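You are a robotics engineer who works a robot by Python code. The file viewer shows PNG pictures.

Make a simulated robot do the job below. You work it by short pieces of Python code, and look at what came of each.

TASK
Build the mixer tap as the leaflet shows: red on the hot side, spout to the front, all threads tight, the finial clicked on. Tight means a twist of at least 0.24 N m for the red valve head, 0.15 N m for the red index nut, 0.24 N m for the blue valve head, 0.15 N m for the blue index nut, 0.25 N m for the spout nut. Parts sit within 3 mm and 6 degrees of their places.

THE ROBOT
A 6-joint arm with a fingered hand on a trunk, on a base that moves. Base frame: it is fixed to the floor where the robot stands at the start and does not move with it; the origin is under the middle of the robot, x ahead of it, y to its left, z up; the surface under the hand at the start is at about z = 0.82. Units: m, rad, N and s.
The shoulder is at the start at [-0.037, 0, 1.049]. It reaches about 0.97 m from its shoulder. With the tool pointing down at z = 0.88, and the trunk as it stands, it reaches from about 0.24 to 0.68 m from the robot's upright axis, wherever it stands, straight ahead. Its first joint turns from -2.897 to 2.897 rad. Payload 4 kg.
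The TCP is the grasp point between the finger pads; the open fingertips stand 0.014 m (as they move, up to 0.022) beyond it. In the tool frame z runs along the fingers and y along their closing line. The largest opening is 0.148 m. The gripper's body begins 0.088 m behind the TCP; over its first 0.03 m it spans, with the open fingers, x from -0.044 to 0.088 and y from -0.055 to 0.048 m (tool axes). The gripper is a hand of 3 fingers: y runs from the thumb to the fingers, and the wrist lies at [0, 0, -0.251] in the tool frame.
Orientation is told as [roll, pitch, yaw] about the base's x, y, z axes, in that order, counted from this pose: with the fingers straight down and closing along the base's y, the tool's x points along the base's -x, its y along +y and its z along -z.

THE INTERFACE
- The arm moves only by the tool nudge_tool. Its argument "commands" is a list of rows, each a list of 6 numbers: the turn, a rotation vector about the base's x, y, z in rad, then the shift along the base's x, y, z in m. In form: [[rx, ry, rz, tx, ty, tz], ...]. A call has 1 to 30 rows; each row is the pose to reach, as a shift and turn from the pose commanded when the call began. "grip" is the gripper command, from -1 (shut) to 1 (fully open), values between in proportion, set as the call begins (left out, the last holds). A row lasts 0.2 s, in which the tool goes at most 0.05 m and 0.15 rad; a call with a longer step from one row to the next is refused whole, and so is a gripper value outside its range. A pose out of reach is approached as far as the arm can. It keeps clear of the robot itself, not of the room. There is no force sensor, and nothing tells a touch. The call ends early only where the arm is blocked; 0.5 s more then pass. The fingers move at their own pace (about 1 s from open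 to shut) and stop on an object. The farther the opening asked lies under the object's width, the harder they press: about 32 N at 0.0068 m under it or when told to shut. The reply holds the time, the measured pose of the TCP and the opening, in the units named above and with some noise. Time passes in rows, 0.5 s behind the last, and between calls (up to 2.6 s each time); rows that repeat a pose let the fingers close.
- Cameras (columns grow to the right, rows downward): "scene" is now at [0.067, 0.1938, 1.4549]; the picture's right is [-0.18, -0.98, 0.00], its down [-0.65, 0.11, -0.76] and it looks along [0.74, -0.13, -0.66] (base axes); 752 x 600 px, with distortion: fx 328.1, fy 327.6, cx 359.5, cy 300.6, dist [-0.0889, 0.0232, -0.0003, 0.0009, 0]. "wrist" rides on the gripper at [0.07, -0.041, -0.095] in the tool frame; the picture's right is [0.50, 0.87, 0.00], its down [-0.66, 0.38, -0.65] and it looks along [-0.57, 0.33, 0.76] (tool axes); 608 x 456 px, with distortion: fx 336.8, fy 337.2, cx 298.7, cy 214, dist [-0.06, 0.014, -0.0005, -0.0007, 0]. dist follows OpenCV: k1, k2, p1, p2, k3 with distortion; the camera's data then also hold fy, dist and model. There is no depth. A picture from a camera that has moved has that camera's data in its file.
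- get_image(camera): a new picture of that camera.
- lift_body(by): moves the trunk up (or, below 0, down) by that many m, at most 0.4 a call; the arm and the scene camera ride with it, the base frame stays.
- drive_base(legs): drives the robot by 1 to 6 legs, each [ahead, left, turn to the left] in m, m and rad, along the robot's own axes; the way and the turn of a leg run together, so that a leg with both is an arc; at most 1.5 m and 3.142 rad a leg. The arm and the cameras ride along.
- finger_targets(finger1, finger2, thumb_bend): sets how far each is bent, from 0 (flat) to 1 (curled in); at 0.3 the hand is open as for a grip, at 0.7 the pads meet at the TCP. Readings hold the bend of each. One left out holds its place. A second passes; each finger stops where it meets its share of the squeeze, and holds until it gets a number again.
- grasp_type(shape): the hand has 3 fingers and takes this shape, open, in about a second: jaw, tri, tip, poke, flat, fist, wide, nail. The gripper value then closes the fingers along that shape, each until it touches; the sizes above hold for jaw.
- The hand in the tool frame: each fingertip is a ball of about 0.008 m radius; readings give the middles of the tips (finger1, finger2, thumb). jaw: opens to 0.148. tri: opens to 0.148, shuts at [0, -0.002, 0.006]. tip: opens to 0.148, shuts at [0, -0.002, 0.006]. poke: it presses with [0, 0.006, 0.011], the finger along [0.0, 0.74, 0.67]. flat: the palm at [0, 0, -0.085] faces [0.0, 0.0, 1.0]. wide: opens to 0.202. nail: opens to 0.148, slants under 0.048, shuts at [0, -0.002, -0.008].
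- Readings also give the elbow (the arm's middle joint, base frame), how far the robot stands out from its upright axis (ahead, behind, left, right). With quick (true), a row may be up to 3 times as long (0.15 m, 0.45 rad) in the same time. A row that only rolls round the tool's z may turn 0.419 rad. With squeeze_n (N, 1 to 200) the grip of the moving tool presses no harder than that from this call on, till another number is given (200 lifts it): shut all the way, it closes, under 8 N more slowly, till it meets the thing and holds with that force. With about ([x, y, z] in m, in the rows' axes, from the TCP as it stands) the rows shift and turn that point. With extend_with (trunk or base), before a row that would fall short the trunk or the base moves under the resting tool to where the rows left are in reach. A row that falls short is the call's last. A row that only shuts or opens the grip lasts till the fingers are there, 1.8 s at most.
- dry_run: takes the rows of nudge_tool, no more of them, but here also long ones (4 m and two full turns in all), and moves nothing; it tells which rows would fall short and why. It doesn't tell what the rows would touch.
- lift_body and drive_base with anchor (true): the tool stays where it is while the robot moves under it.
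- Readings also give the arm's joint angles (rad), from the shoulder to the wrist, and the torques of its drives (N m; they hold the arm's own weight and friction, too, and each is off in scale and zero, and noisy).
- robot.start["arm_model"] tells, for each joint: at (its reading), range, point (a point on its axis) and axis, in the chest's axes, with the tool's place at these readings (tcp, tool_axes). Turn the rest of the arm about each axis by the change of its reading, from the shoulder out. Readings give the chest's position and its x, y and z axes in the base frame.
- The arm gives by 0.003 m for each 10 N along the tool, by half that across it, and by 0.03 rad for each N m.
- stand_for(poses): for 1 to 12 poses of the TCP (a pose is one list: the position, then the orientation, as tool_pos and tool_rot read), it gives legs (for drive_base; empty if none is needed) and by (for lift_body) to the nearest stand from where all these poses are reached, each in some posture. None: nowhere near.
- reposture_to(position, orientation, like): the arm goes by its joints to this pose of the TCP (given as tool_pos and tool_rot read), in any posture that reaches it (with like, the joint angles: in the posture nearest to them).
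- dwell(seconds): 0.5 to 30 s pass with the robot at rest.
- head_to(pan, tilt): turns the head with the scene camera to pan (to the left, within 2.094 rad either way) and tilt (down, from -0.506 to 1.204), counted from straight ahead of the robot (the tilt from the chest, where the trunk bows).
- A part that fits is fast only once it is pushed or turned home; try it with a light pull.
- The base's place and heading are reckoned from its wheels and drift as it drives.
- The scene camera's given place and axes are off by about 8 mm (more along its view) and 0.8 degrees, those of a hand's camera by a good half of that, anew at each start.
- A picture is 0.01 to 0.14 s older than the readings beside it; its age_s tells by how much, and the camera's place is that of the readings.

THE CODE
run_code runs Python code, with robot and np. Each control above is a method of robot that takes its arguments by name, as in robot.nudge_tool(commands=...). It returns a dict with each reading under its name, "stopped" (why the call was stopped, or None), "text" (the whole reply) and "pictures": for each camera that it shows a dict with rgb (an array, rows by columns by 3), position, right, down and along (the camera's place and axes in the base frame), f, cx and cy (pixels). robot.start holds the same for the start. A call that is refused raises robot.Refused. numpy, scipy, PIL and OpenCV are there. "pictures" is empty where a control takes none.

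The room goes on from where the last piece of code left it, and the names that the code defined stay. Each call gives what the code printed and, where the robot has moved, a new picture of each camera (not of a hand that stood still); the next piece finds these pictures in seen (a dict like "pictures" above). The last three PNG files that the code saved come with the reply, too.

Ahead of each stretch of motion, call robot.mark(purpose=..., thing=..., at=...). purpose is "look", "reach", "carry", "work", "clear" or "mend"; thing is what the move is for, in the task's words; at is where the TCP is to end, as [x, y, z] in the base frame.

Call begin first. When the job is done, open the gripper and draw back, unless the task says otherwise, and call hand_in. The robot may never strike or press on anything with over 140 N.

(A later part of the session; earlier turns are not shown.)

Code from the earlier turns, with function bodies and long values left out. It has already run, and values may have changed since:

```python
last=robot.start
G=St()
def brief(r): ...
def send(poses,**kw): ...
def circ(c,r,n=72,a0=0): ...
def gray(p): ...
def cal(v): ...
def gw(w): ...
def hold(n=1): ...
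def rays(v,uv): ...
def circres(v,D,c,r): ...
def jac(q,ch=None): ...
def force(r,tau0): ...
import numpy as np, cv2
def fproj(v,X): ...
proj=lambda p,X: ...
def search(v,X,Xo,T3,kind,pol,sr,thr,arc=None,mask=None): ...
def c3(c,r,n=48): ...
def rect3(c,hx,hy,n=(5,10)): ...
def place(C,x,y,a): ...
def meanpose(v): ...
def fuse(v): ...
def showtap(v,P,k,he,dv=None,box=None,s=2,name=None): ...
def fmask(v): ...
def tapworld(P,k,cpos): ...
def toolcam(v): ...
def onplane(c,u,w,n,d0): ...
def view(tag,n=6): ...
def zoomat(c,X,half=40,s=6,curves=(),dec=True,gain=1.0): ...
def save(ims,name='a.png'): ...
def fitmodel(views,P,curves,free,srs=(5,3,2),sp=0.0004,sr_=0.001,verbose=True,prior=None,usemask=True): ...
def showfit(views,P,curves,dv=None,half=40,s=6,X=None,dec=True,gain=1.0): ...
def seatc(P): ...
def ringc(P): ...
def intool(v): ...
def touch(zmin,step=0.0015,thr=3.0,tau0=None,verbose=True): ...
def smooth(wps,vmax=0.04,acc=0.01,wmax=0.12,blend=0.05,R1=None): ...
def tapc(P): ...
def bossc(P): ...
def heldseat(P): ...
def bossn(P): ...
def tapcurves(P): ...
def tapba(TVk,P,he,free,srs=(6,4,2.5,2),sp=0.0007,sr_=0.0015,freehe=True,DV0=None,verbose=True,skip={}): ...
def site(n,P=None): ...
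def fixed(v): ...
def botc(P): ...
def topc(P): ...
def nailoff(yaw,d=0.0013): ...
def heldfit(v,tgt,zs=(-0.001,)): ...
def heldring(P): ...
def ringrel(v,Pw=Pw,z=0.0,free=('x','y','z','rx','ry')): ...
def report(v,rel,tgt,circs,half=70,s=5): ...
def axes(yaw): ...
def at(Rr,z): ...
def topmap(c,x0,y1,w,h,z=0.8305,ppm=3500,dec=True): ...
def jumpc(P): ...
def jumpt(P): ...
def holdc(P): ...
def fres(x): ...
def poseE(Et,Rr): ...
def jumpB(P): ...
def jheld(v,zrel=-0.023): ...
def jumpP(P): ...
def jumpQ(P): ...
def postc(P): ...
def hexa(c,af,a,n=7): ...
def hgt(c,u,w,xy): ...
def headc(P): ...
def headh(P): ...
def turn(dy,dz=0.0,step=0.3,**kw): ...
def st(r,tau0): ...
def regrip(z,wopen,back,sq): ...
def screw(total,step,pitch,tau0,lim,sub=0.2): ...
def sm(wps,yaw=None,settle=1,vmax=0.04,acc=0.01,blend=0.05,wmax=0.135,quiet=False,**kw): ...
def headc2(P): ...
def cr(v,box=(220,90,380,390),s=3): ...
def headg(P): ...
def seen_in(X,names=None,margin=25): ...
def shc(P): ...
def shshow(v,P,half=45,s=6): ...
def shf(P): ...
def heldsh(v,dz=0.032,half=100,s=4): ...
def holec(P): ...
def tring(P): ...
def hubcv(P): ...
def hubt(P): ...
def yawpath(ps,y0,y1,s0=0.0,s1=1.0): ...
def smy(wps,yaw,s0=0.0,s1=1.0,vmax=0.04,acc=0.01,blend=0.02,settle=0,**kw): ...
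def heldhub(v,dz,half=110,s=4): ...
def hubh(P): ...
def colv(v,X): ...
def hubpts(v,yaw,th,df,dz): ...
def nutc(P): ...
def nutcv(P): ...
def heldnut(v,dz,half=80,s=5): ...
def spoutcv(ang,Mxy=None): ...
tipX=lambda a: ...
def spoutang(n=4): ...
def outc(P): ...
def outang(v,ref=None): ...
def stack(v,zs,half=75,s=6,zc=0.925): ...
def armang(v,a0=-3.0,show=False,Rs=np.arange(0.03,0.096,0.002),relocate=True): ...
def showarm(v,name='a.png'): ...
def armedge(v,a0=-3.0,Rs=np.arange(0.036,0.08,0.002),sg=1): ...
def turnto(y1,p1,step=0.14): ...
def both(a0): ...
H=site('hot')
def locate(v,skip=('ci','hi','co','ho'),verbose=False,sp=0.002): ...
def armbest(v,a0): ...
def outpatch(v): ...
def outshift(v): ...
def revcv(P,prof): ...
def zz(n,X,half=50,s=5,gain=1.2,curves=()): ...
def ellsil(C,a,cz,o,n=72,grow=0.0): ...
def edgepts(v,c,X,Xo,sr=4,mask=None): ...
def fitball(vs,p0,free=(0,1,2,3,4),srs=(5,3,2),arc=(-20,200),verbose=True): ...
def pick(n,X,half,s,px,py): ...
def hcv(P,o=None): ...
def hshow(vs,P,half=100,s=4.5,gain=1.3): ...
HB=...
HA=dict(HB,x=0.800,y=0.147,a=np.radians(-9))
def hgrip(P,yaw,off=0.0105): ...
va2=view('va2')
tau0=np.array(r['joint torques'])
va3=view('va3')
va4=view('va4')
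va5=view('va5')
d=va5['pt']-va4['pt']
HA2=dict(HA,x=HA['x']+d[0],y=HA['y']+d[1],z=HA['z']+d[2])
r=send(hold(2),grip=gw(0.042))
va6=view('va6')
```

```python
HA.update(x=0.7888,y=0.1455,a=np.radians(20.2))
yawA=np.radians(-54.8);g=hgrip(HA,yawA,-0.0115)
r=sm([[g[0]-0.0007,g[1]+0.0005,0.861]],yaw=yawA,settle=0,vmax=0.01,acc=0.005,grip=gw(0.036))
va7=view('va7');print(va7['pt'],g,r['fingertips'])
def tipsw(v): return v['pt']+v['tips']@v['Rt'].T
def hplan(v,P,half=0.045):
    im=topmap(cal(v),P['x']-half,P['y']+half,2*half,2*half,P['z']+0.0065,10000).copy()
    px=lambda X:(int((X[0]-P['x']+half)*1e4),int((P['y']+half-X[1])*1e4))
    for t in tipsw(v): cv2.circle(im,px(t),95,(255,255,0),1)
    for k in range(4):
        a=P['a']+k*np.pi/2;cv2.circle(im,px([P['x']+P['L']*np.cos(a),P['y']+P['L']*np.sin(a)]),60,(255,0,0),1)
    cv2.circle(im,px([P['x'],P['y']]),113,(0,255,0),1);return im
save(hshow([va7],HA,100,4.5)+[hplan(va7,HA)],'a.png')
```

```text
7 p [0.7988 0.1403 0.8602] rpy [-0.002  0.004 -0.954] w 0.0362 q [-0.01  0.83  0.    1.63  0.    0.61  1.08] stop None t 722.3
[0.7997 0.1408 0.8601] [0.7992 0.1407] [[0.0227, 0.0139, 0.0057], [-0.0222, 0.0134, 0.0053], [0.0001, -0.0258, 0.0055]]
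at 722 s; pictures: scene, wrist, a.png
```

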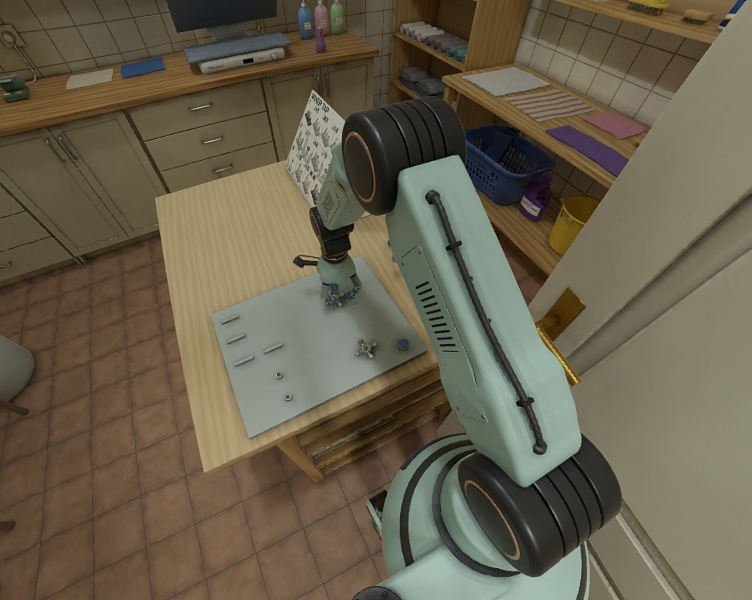

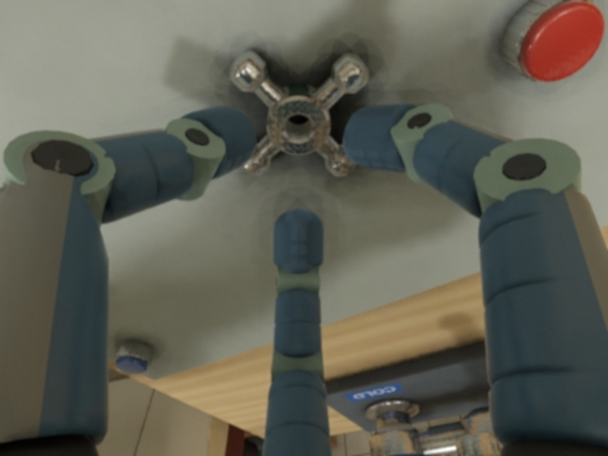

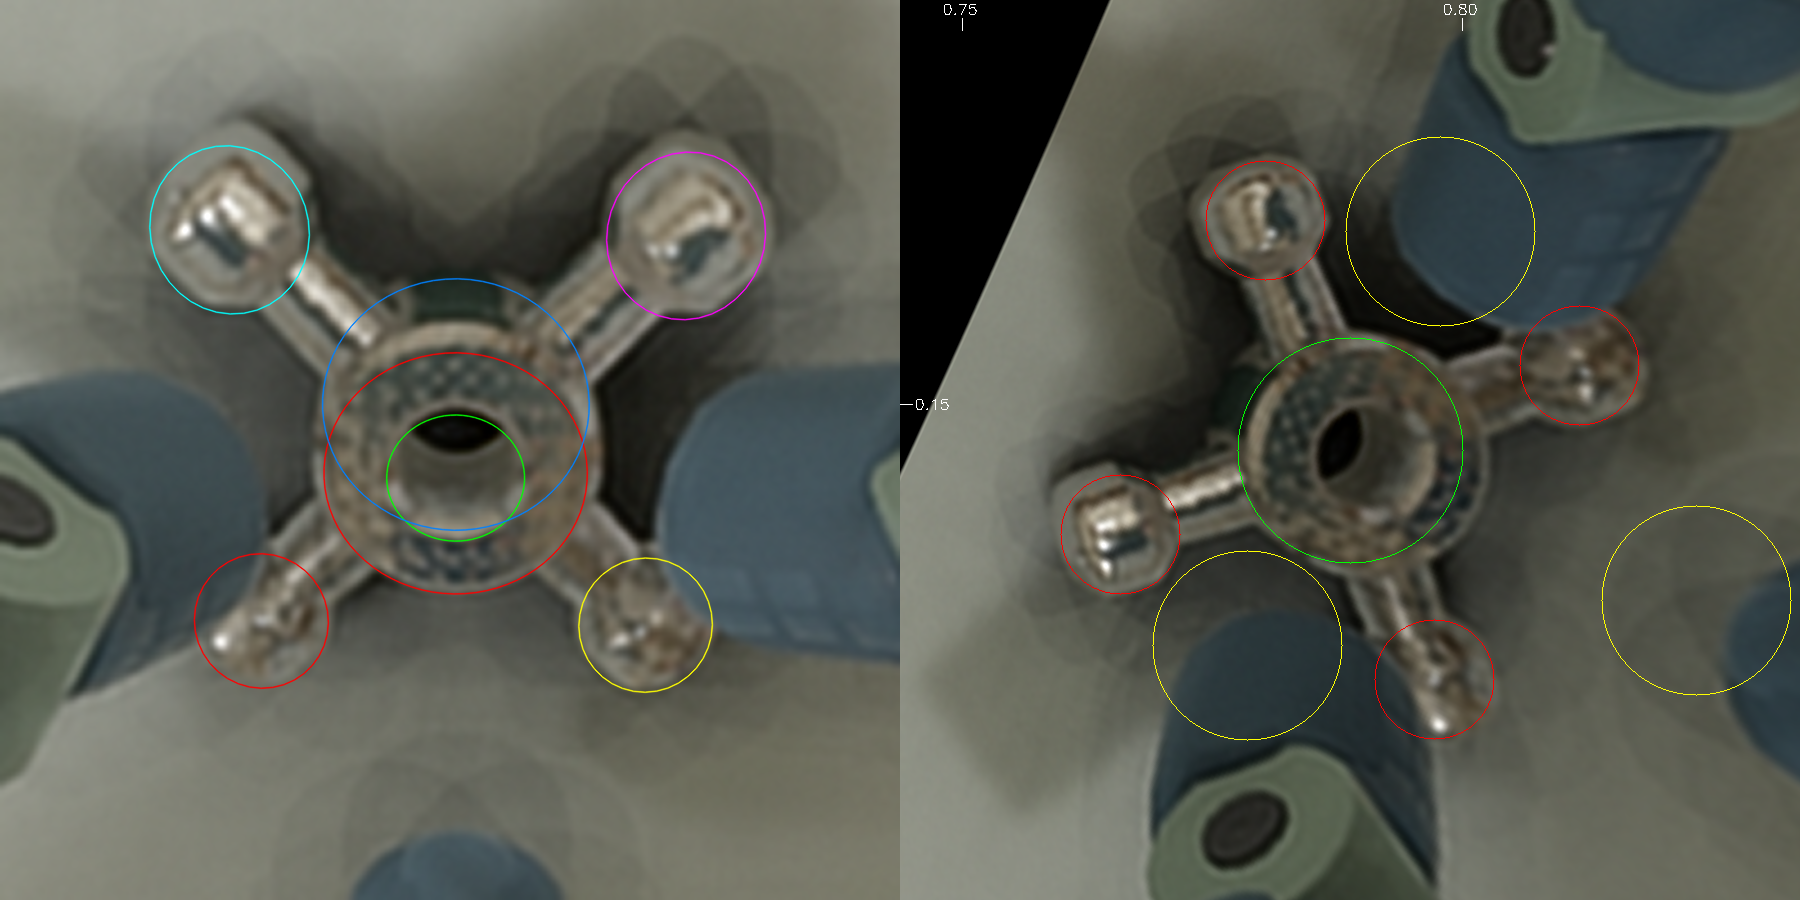

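```python
HA.update(x=0.7884,y=0.1459)
tau0=np.array(last['joint torques'])
p=G.p+[-0.0009,0.0001,0]
r=sm([[p[0],p[1],0.8445]],settle=0,vmax=0.007,acc=0.004);print(np.round(force(r,tau0),1))
va8=view('va8');print(va8['pt'],hgrip(HA,G.yaw,-0.0115))
r=send(hold(4),grip=-1,squeeze_n=6);print(brief(r),r['fingertips'],r['bend'],np.round(force(r,tau0),1))
va9=view('va9');print(va9['pt'])
save(hshow([va8,va9],HA,100,4.5),'a.png')
```

```text
5 p [0.7983 0.1388 0.8443] rpy [-0.002  0.004 -0.956] w 0.0362 q [-0.02  0.87  0.    1.62  0.    0.59  1.09] stop None t 723.6
[-0.1 -0.  -0.6]
[0.7985 0.1398 0.8446] [0.7988 0.1411]
p [0.7983 0.1385 0.8439] rpy [-0.002  0.004 -0.956] w 0.0191 q [-0.02  0.87  0.    1.62  0.    0.59  1.09] stop None t 725.3 [[0.0163, 0.0107, 0.0058], [-0.0043, 0.0038, 0.0055], [0.0001, -0.0217, 0.0053]] [0.64, 0.71, 0.63] [-0.5  0.3  0. ]
[0.7985 0.1396 0.8443]
at 725 s; pictures: scene, wrist, a.png
```

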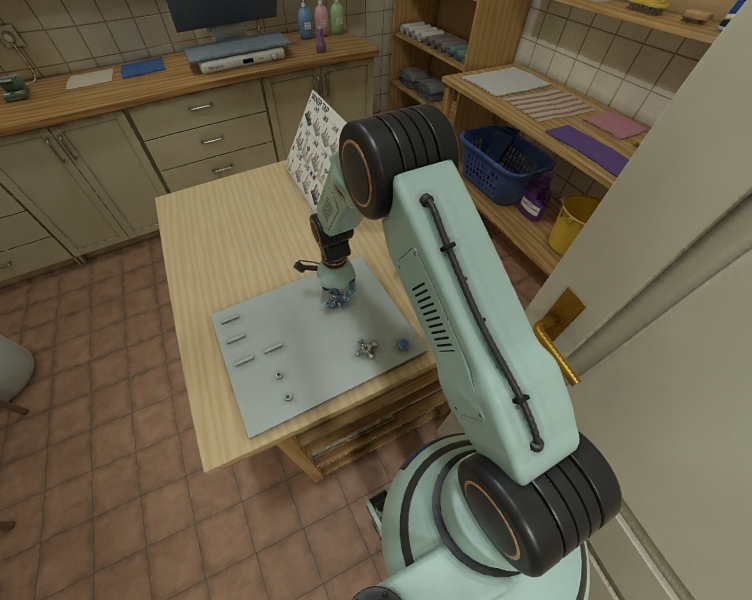

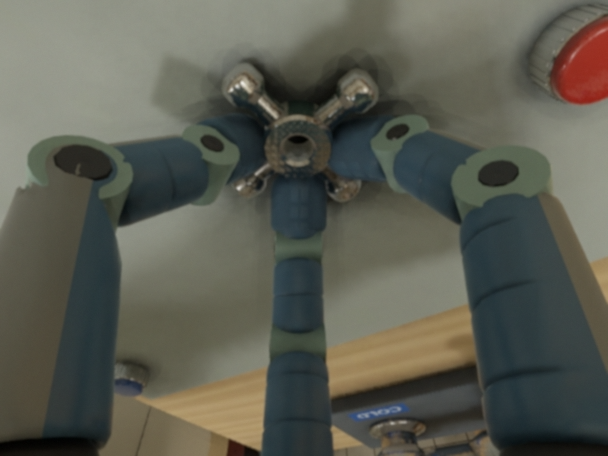

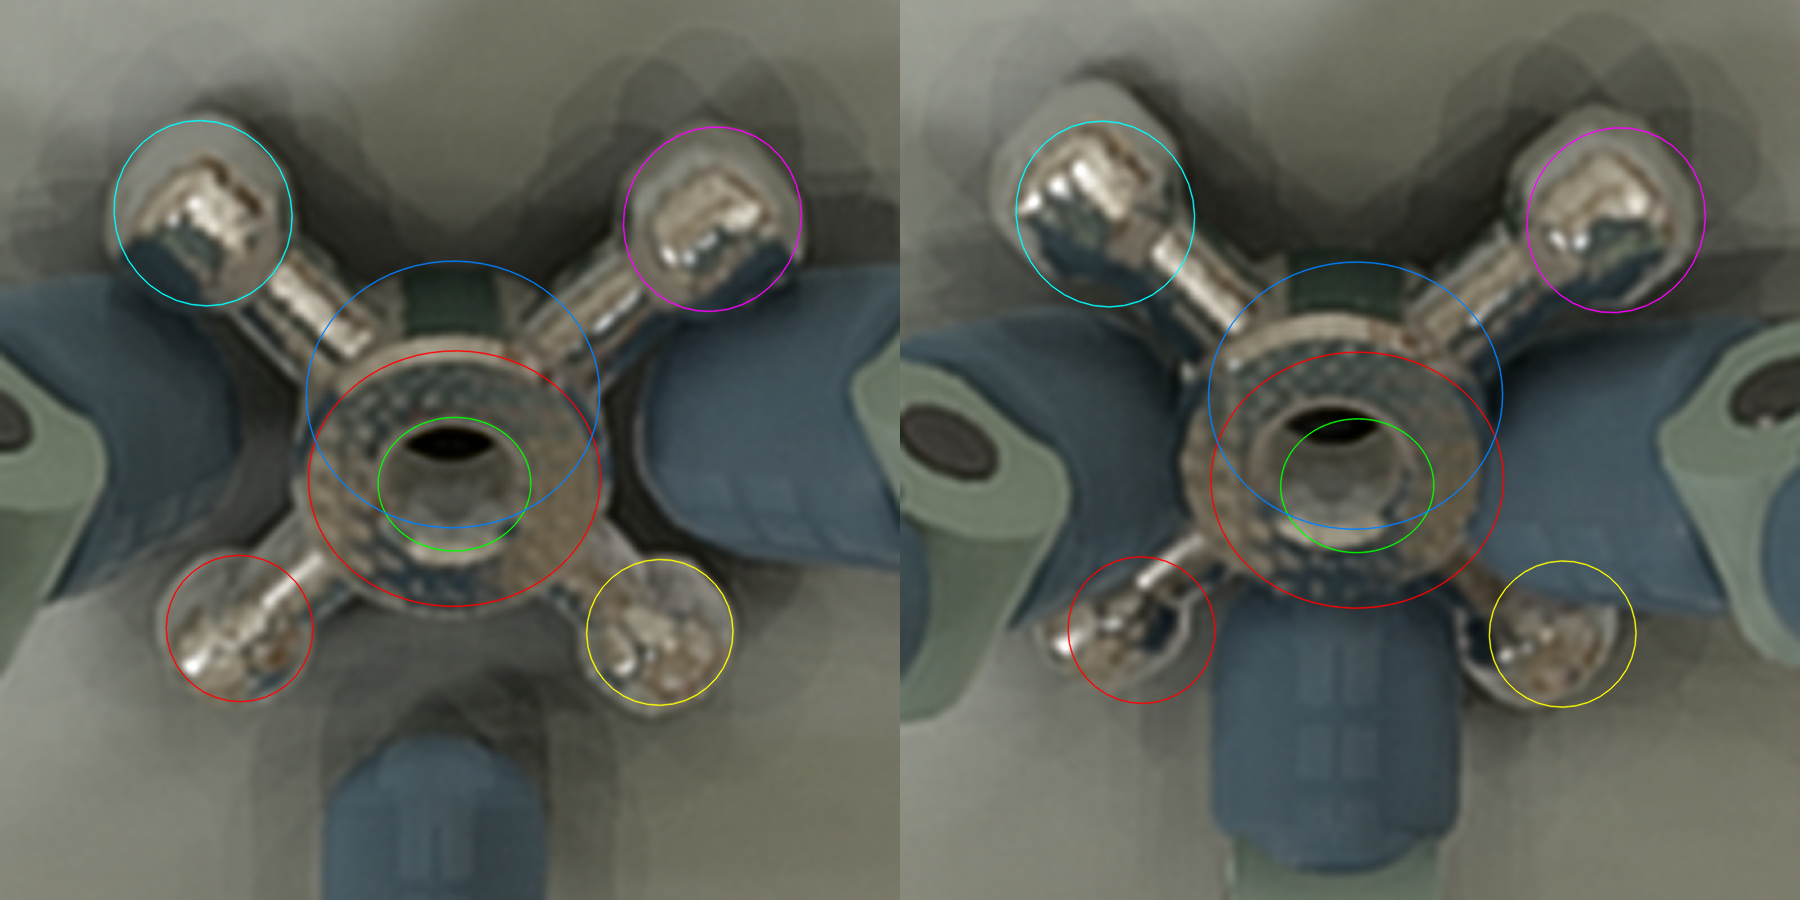

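```python
r=send(hold(1),grip=-1,squeeze_n=10);print(brief(r),r['fingertips'])
va10=view('va10')
robot.mark(purpose='carry',thing='cross handle',at=[1.083,0.259,0.965])
r=sm([[G.p[0],G.p[1],0.857]],settle=0,vmax=0.006,acc=0.003);print(r['fingertips'])
va11=view('va11')
HA.update(x=0.7863,y=0.1455,a=np.radians(18.5))
d=va11['pt']-va10['pt'];HA2=dict(HA,x=HA['x']+d[0],y=HA['y']+d[1],z=HA['z']+d[2])
save(hshow([va10],HA,100,4.5)+hshow([va11],HA2,100,4.5),'a.png')
```

```text
p [0.7982 0.1387 0.8442] rpy [-0.002  0.004 -0.956] w 0.0186 q [-0.02  0.87  0.    1.62  0.    0.59  1.09] stop None t 726.0 [[0.0139, 0.0087, 0.0054], [-0.004, 0.0023, 0.0042], [-0.0001, -0.02, 0.0045]]
5 p [0.7989 0.1399 0.8577] rpy [-0.002  0.004 -0.956] w 0.0175 q [-0.02  0.84  0.    1.62  0.    0.61  1.09] stop None t 727.3
[[0.0144, 0.0088, 0.0058], [-0.0041, 0.0025, 0.005], [-0.0001, -0.02, 0.0045]]
at 727 s; pictures: scene, wrist, a.png
```

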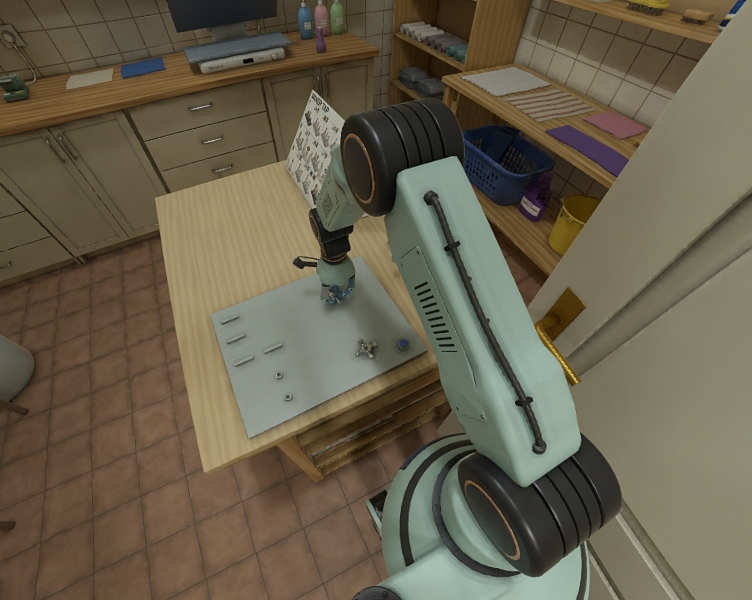

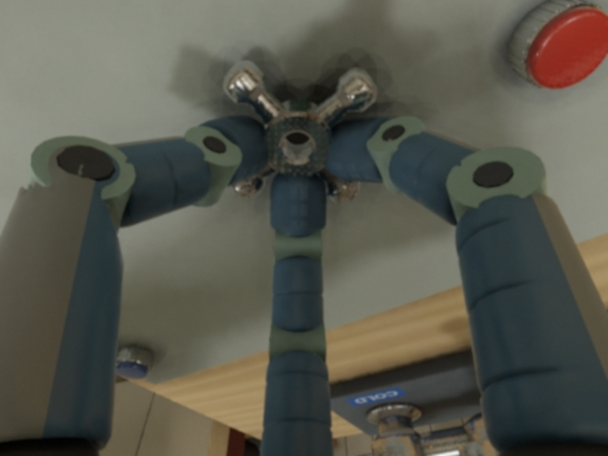

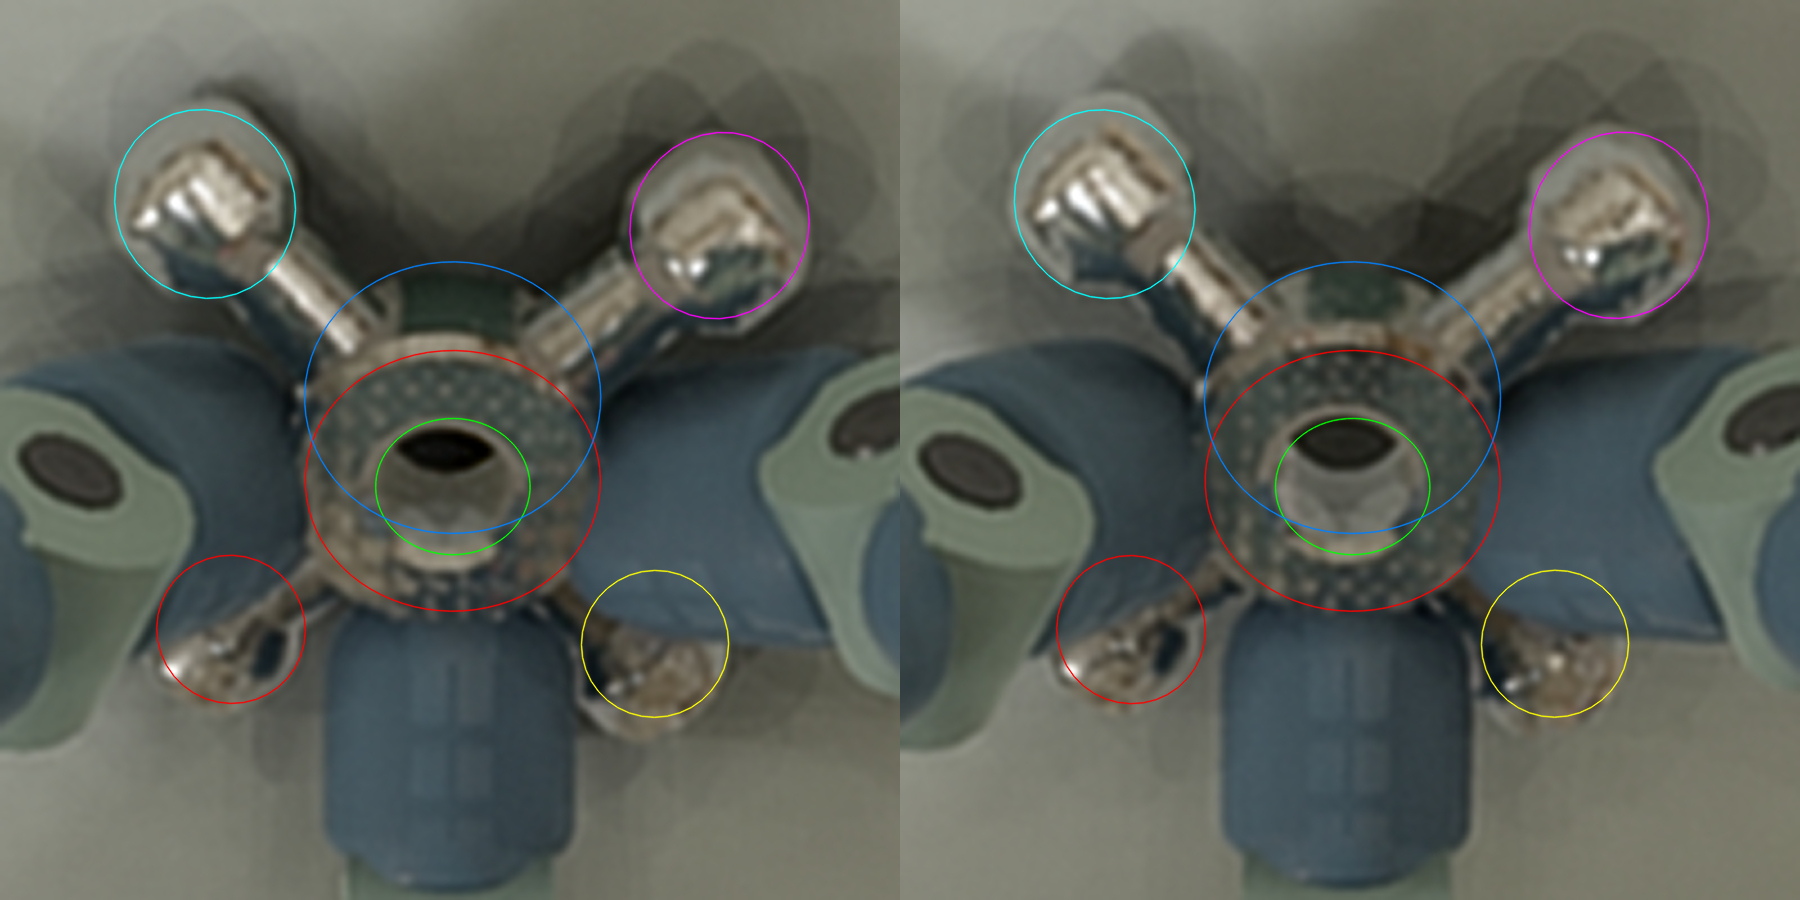

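```python
yawH=np.radians(-63.7);rt,aw=axes(yawH);tH=H[:2]+0.0135*aw[:2]+0.0003*rt[:2];print(tH)
r=smy([[0.80,0.141,0.89],[0.96,0.245,1.008],[1.06,0.259,1.008],[tH[0]-0.0012,tH[1]+0.0004,1.0]],yawH,0.1,0.8,vmax=0.035,acc=0.007,blend=0.03,settle=1);print(r['fingertips'])
vb1=view('vb1');print(locate(vb1,verbose=True),vb1['pt'])
def inhand(v,da=-0.0135,dr=-0.0003,dz=-0.0138,ang=73.3):
    rt,aw=axes(G.yaw);X=v['pt']+aw*da+rt*dr;return dict(HB,x=X[0],y=X[1],z=X[2]+dz,a=G.yaw+np.radians(ang))
def spin(S): return [circ([S[0],S[1],0.978],0.00275),circ([S[0],S[1],0.9645],0.0045),circ([S[0],S[1],0.951],0.007),circ([S[0],S[1],0.944],0.024)]
v=fixed(vb1);P_=inhand(v);print(P_['x'],P_['y'],H)
c=cal(v);X=[P_['x'],P_['y'],P_['z']]
save([zoomat(c,X,80,5.5,hcv(P_,c['position'])+spin(H),gain=1.3)[0],zoomat(c,X,80,5.5,[],gain=1.3)[0]],'a.png')
```

```text
[1.0849 0.2596]
16 0.035 p [1.0863 0.2601 0.9988] rpy [ 0.002  0.001 -1.109] w 0.0188 q [0.43 1.04 0.   0.74 0.03 1.3  0.78] stop None t 731.0
[[0.0155, 0.009, 0.0052], [-0.0041, 0.0025, 0.005], [0.0004, -0.0197, 0.0051]]
vb1 [-0.6 -0.5 -0.4 -0.3  0.1 -0.6] {'lc': (16, 0.41), 'pl': (22, 0.07)}

[1.0845 0.2594 0.999 ] [1.0851 0.2599 0.9994]
1.073084831682394 0.2666280677031439 [1.0735 0.2668 0.9048]
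at 731 s; pictures: scene, wrist, a.png
```

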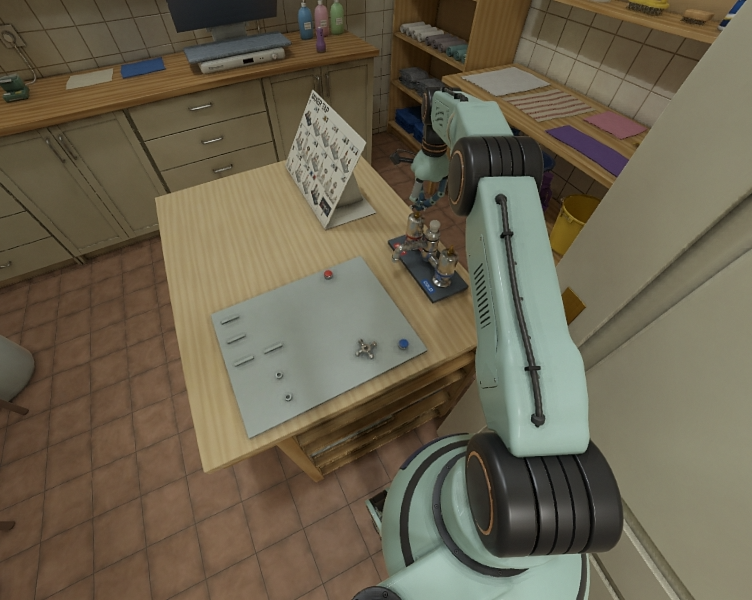

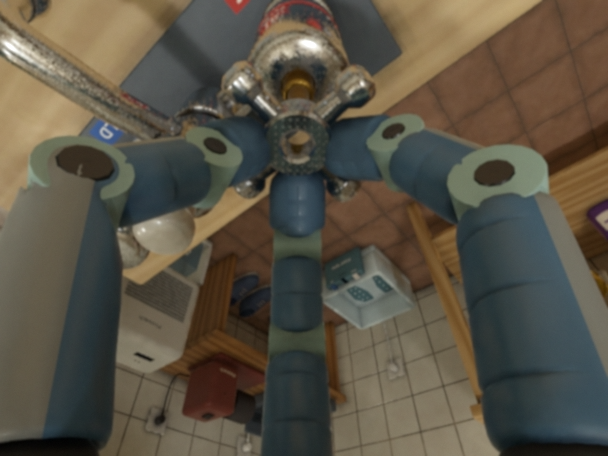

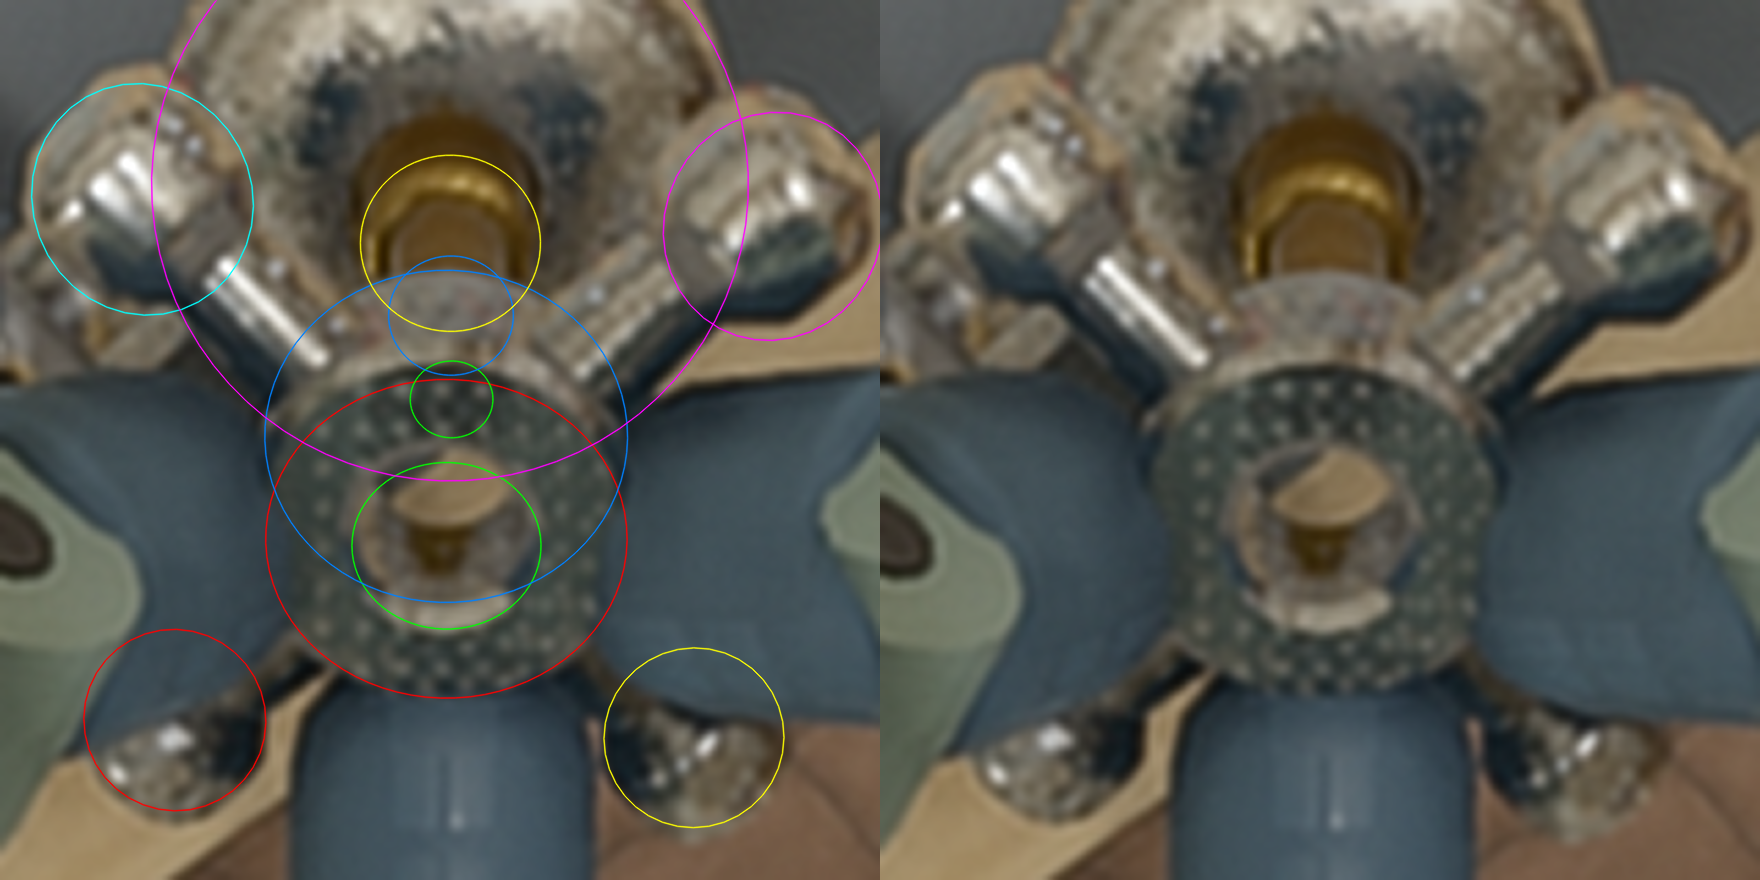

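```python
r=sm([[G.p[0],G.p[1],0.982]],settle=0,vmax=0.006,acc=0.004);tau0=np.array(r['joint torques']);print(r['fingertips'])
vb2=view('vb2');print(locate(vb2,verbose=True),vb2['pt'])
v=fixed(vb2);P_=inhand(v);print(P_['x'],P_['y'],H)
c=cal(v);X=[P_['x'],P_['y'],P_['z']]
save([zoomat(c,X,80,5.5,hcv(P_,c['position'])[:3]+spin(H)[:3],gain=1.3)[0],zoomat(c,X,80,5.5,[],gain=1.3)[0]],'a.png')
```

```text
5 p [1.0833 0.2595 0.9804] rpy [ 0.002  0.001 -1.109] w 0.0188 q [0.43 1.05 0.   0.76 0.03 1.26 0.78] stop None t 732.4
[[0.0155, 0.009, 0.0052], [-0.0041, 0.0025, 0.005], [0.0004, -0.0197, 0.0051]]
vb2 [ 0.1 -0.5 -0.5 -0.1 -0.  -0.3] {'lh': (5, 0.07), 'pl': (21, 0.05)}

[1.0845 0.2592 0.9805] [1.0844 0.2597 0.9811]
1.0731483094436371 0.2664704586088319 [1.0735 0.2668 0.9048]
at 732 s; pictures: scene, wrist, a.png
```

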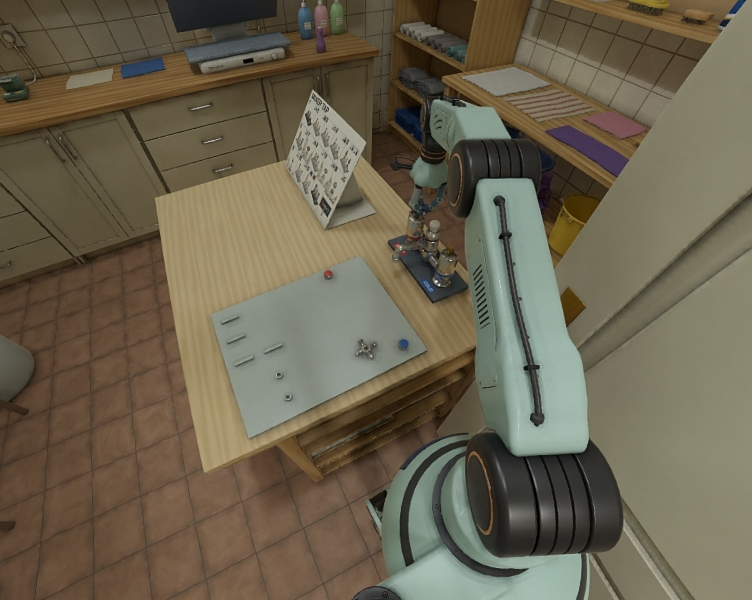

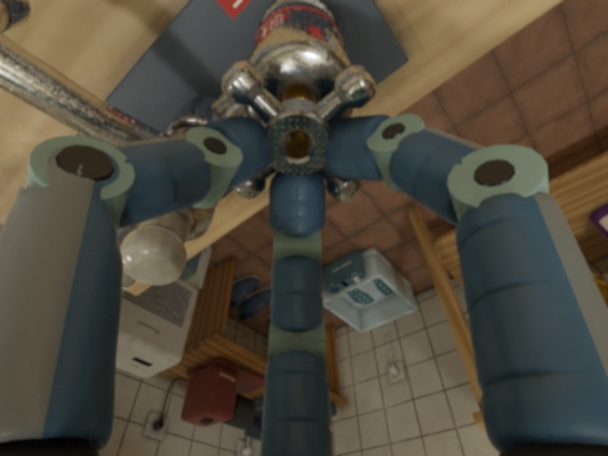

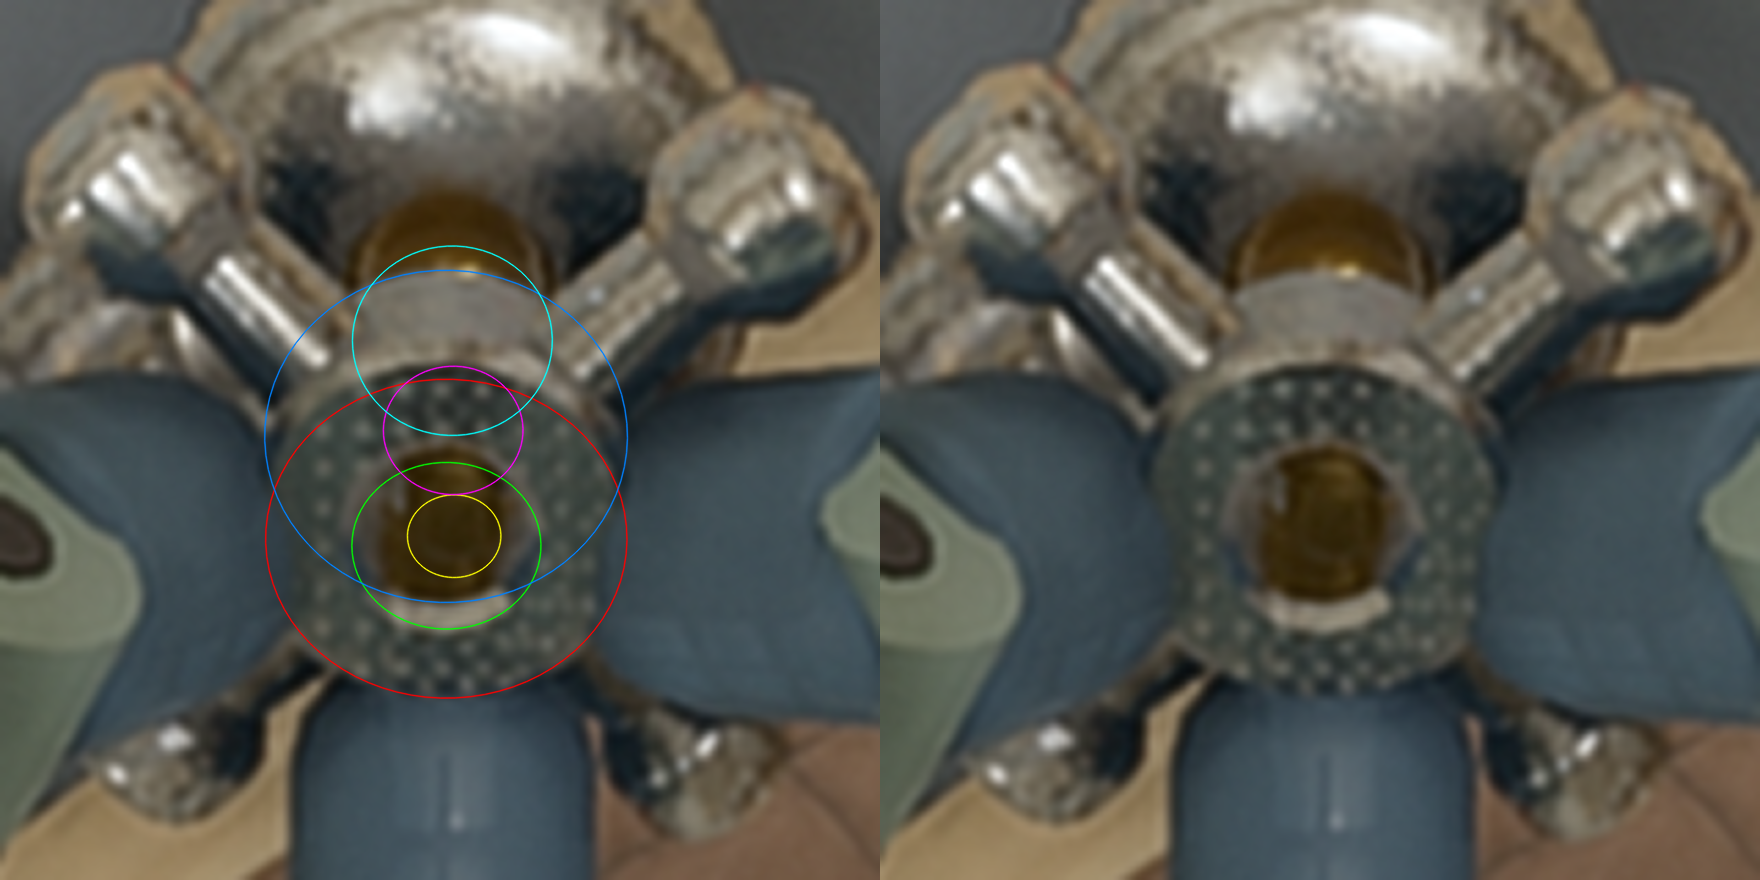

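```python
rt,aw=axes(G.yaw)
r=send([(G.p+rt*0.0005-[0,0,0.002],G.R)]);print(np.round(force(r,tau0),1))
hit,F=touch(0.962,step=0.002,thr=3.0,tau0=tau0);print(last['fingertips'])
vb3=view('vb3');print(locate(vb3,verbose=True),vb3['pt'])
v=fixed(vb3);P_=inhand(v);print(P_['x'],P_['y'],P_['z'],H)
c=cal(v);X=[P_['x'],P_['y'],P_['z']]
save([zoomat(c,X,80,5.5,hcv(P_,c['position'])[:3]+spin(H)[:3],gain=1.3)[0],zoomat(c,X,80,5.5,[],gain=1.3)[0]],'a.png')
```

```text
[-0.   0.1  0. ]
 z 0.978 [1.0862, 0.2609, 0.9774] [-0.1 -0.2  0.8] 0.0188
 z 0.976 [1.0848, 0.26, 0.9764] [0.2 0.2 0.4] 0.0188
 z 0.974 [1.0845, 0.2594, 0.9727] [-0.1 -0.5  0.6] 0.0187
 z 0.972 [1.0846, 0.2609, 0.9717] [-0.2  0.1  0.5] 0.0188
 z 0.97 [1.0854, 0.2603, 0.97] [ 0.   0.4 -0.3] 0.0188
 z 0.968 [1.0854, 0.2609, 0.9688] [-0.5  0.5 -2.2] 0.0188
 z 0.966 [1.0844, 0.2597, 0.9676] [-0.3  0.1 -4.6] 0.019
[[0.0153, 0.0085, 0.0051], [-0.0041, 0.0025, 0.005], [0.0004, -0.0197, 0.0051]]
vb3 [ 0.3 -0.1 -0.7 -0.1  0.1 -0.6] {'lc': (6, 0.1), 'lh': (7, 0.13), 'pl': (28, 0.07)}

[1.0849 0.2596 0.967 ] [1.0846 0.2597 0.9677]
1.0734805381734807 0.26681765445940303 0.9532222000342161 [1.0735 0.2668 0.9048]
at 737 s; pictures: scene, wrist, a.png
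```

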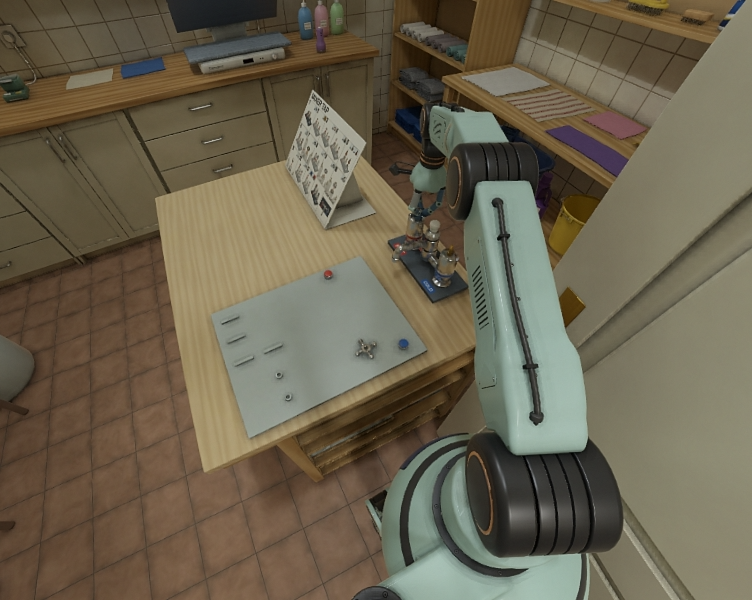

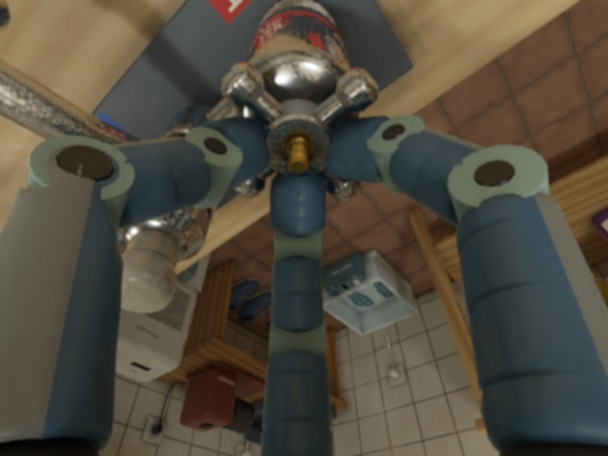

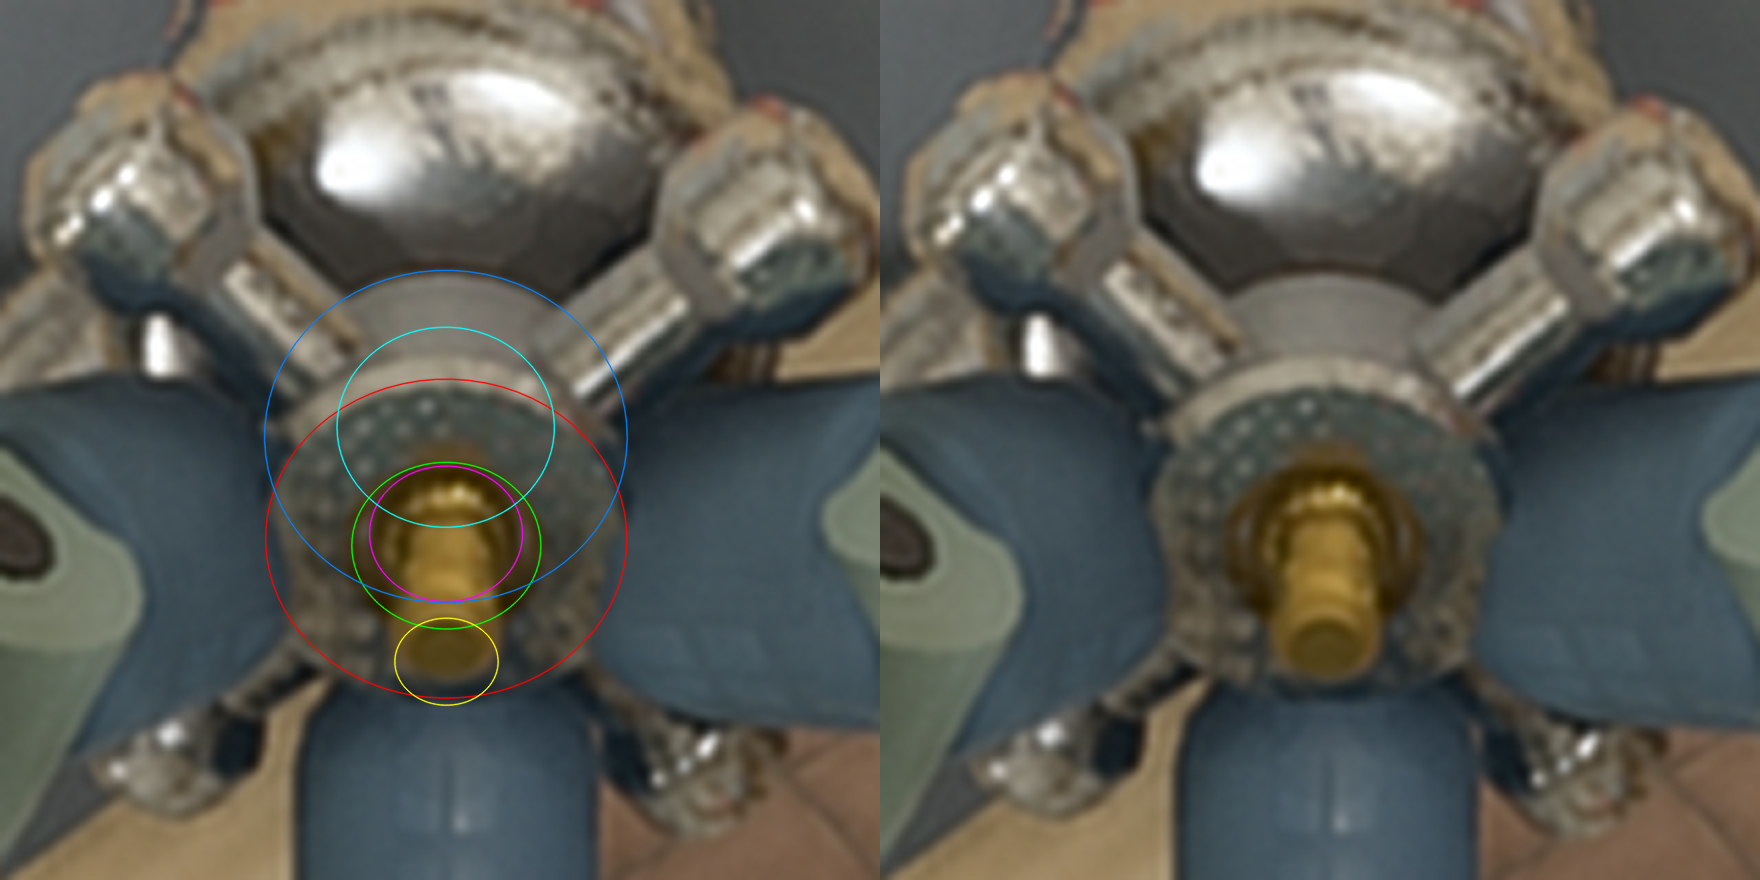

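```python
r=send([(G.p-[0,0,0.002],G.R)]);print(r['tool_pos'],np.round(force(r,tau0),1))
vb4=view('vb4');print(locate(vb4),vb4['pt'])
robot.mark(purpose='clear',thing='cross handle',at=[G.p[0],G.p[1],1.005])
r=send([(np.r_[G.p[:2],0.967],G.R)]*2,grip=gw(0.036));print(brief(r),r['fingertips'])
r=sm([[G.p[0],G.p[1],1.004]],settle=0,vmax=0.015,acc=0.006)
vb5=view('vb5');print(locate(vb5),vb5['pt'])
HH=dict(HB,x=H[0],y=H[1],z=0.953,a=np.radians(9.6))
save(hshow([fixed(vb5)],HH,100,4.5)+[hplan(fixed(vb5),HH)],'a.png')
```

```text
[1.0844, 0.2597, 0.9671] [ 0.  -0.3 -8.3]
[1.0849 0.2596 0.9664] [1.0845 0.2594 0.9673]
p [1.0853 0.2596 0.9657] rpy [ 0.001  0.003 -1.107] w 0.0387 q [0.43 1.07 0.   0.77 0.03 1.24 0.78] stop None t 738.0 [[0.0236, 0.0148, 0.005], [-0.0179, 0.0106, 0.005], [-0.0006, -0.0293, 0.006]]
5 p [1.0854 0.2592 1.0032] rpy [ 0.001  0.003 -1.107] w 0.0367 q [0.44 1.03 0.   0.74 0.03 1.3  0.78] stop None t 739.5
[1.0846 0.2587 1.0017] [1.0856 0.2593 1.0031]
at 739 s; pictures: scene, wrist, a.png
```

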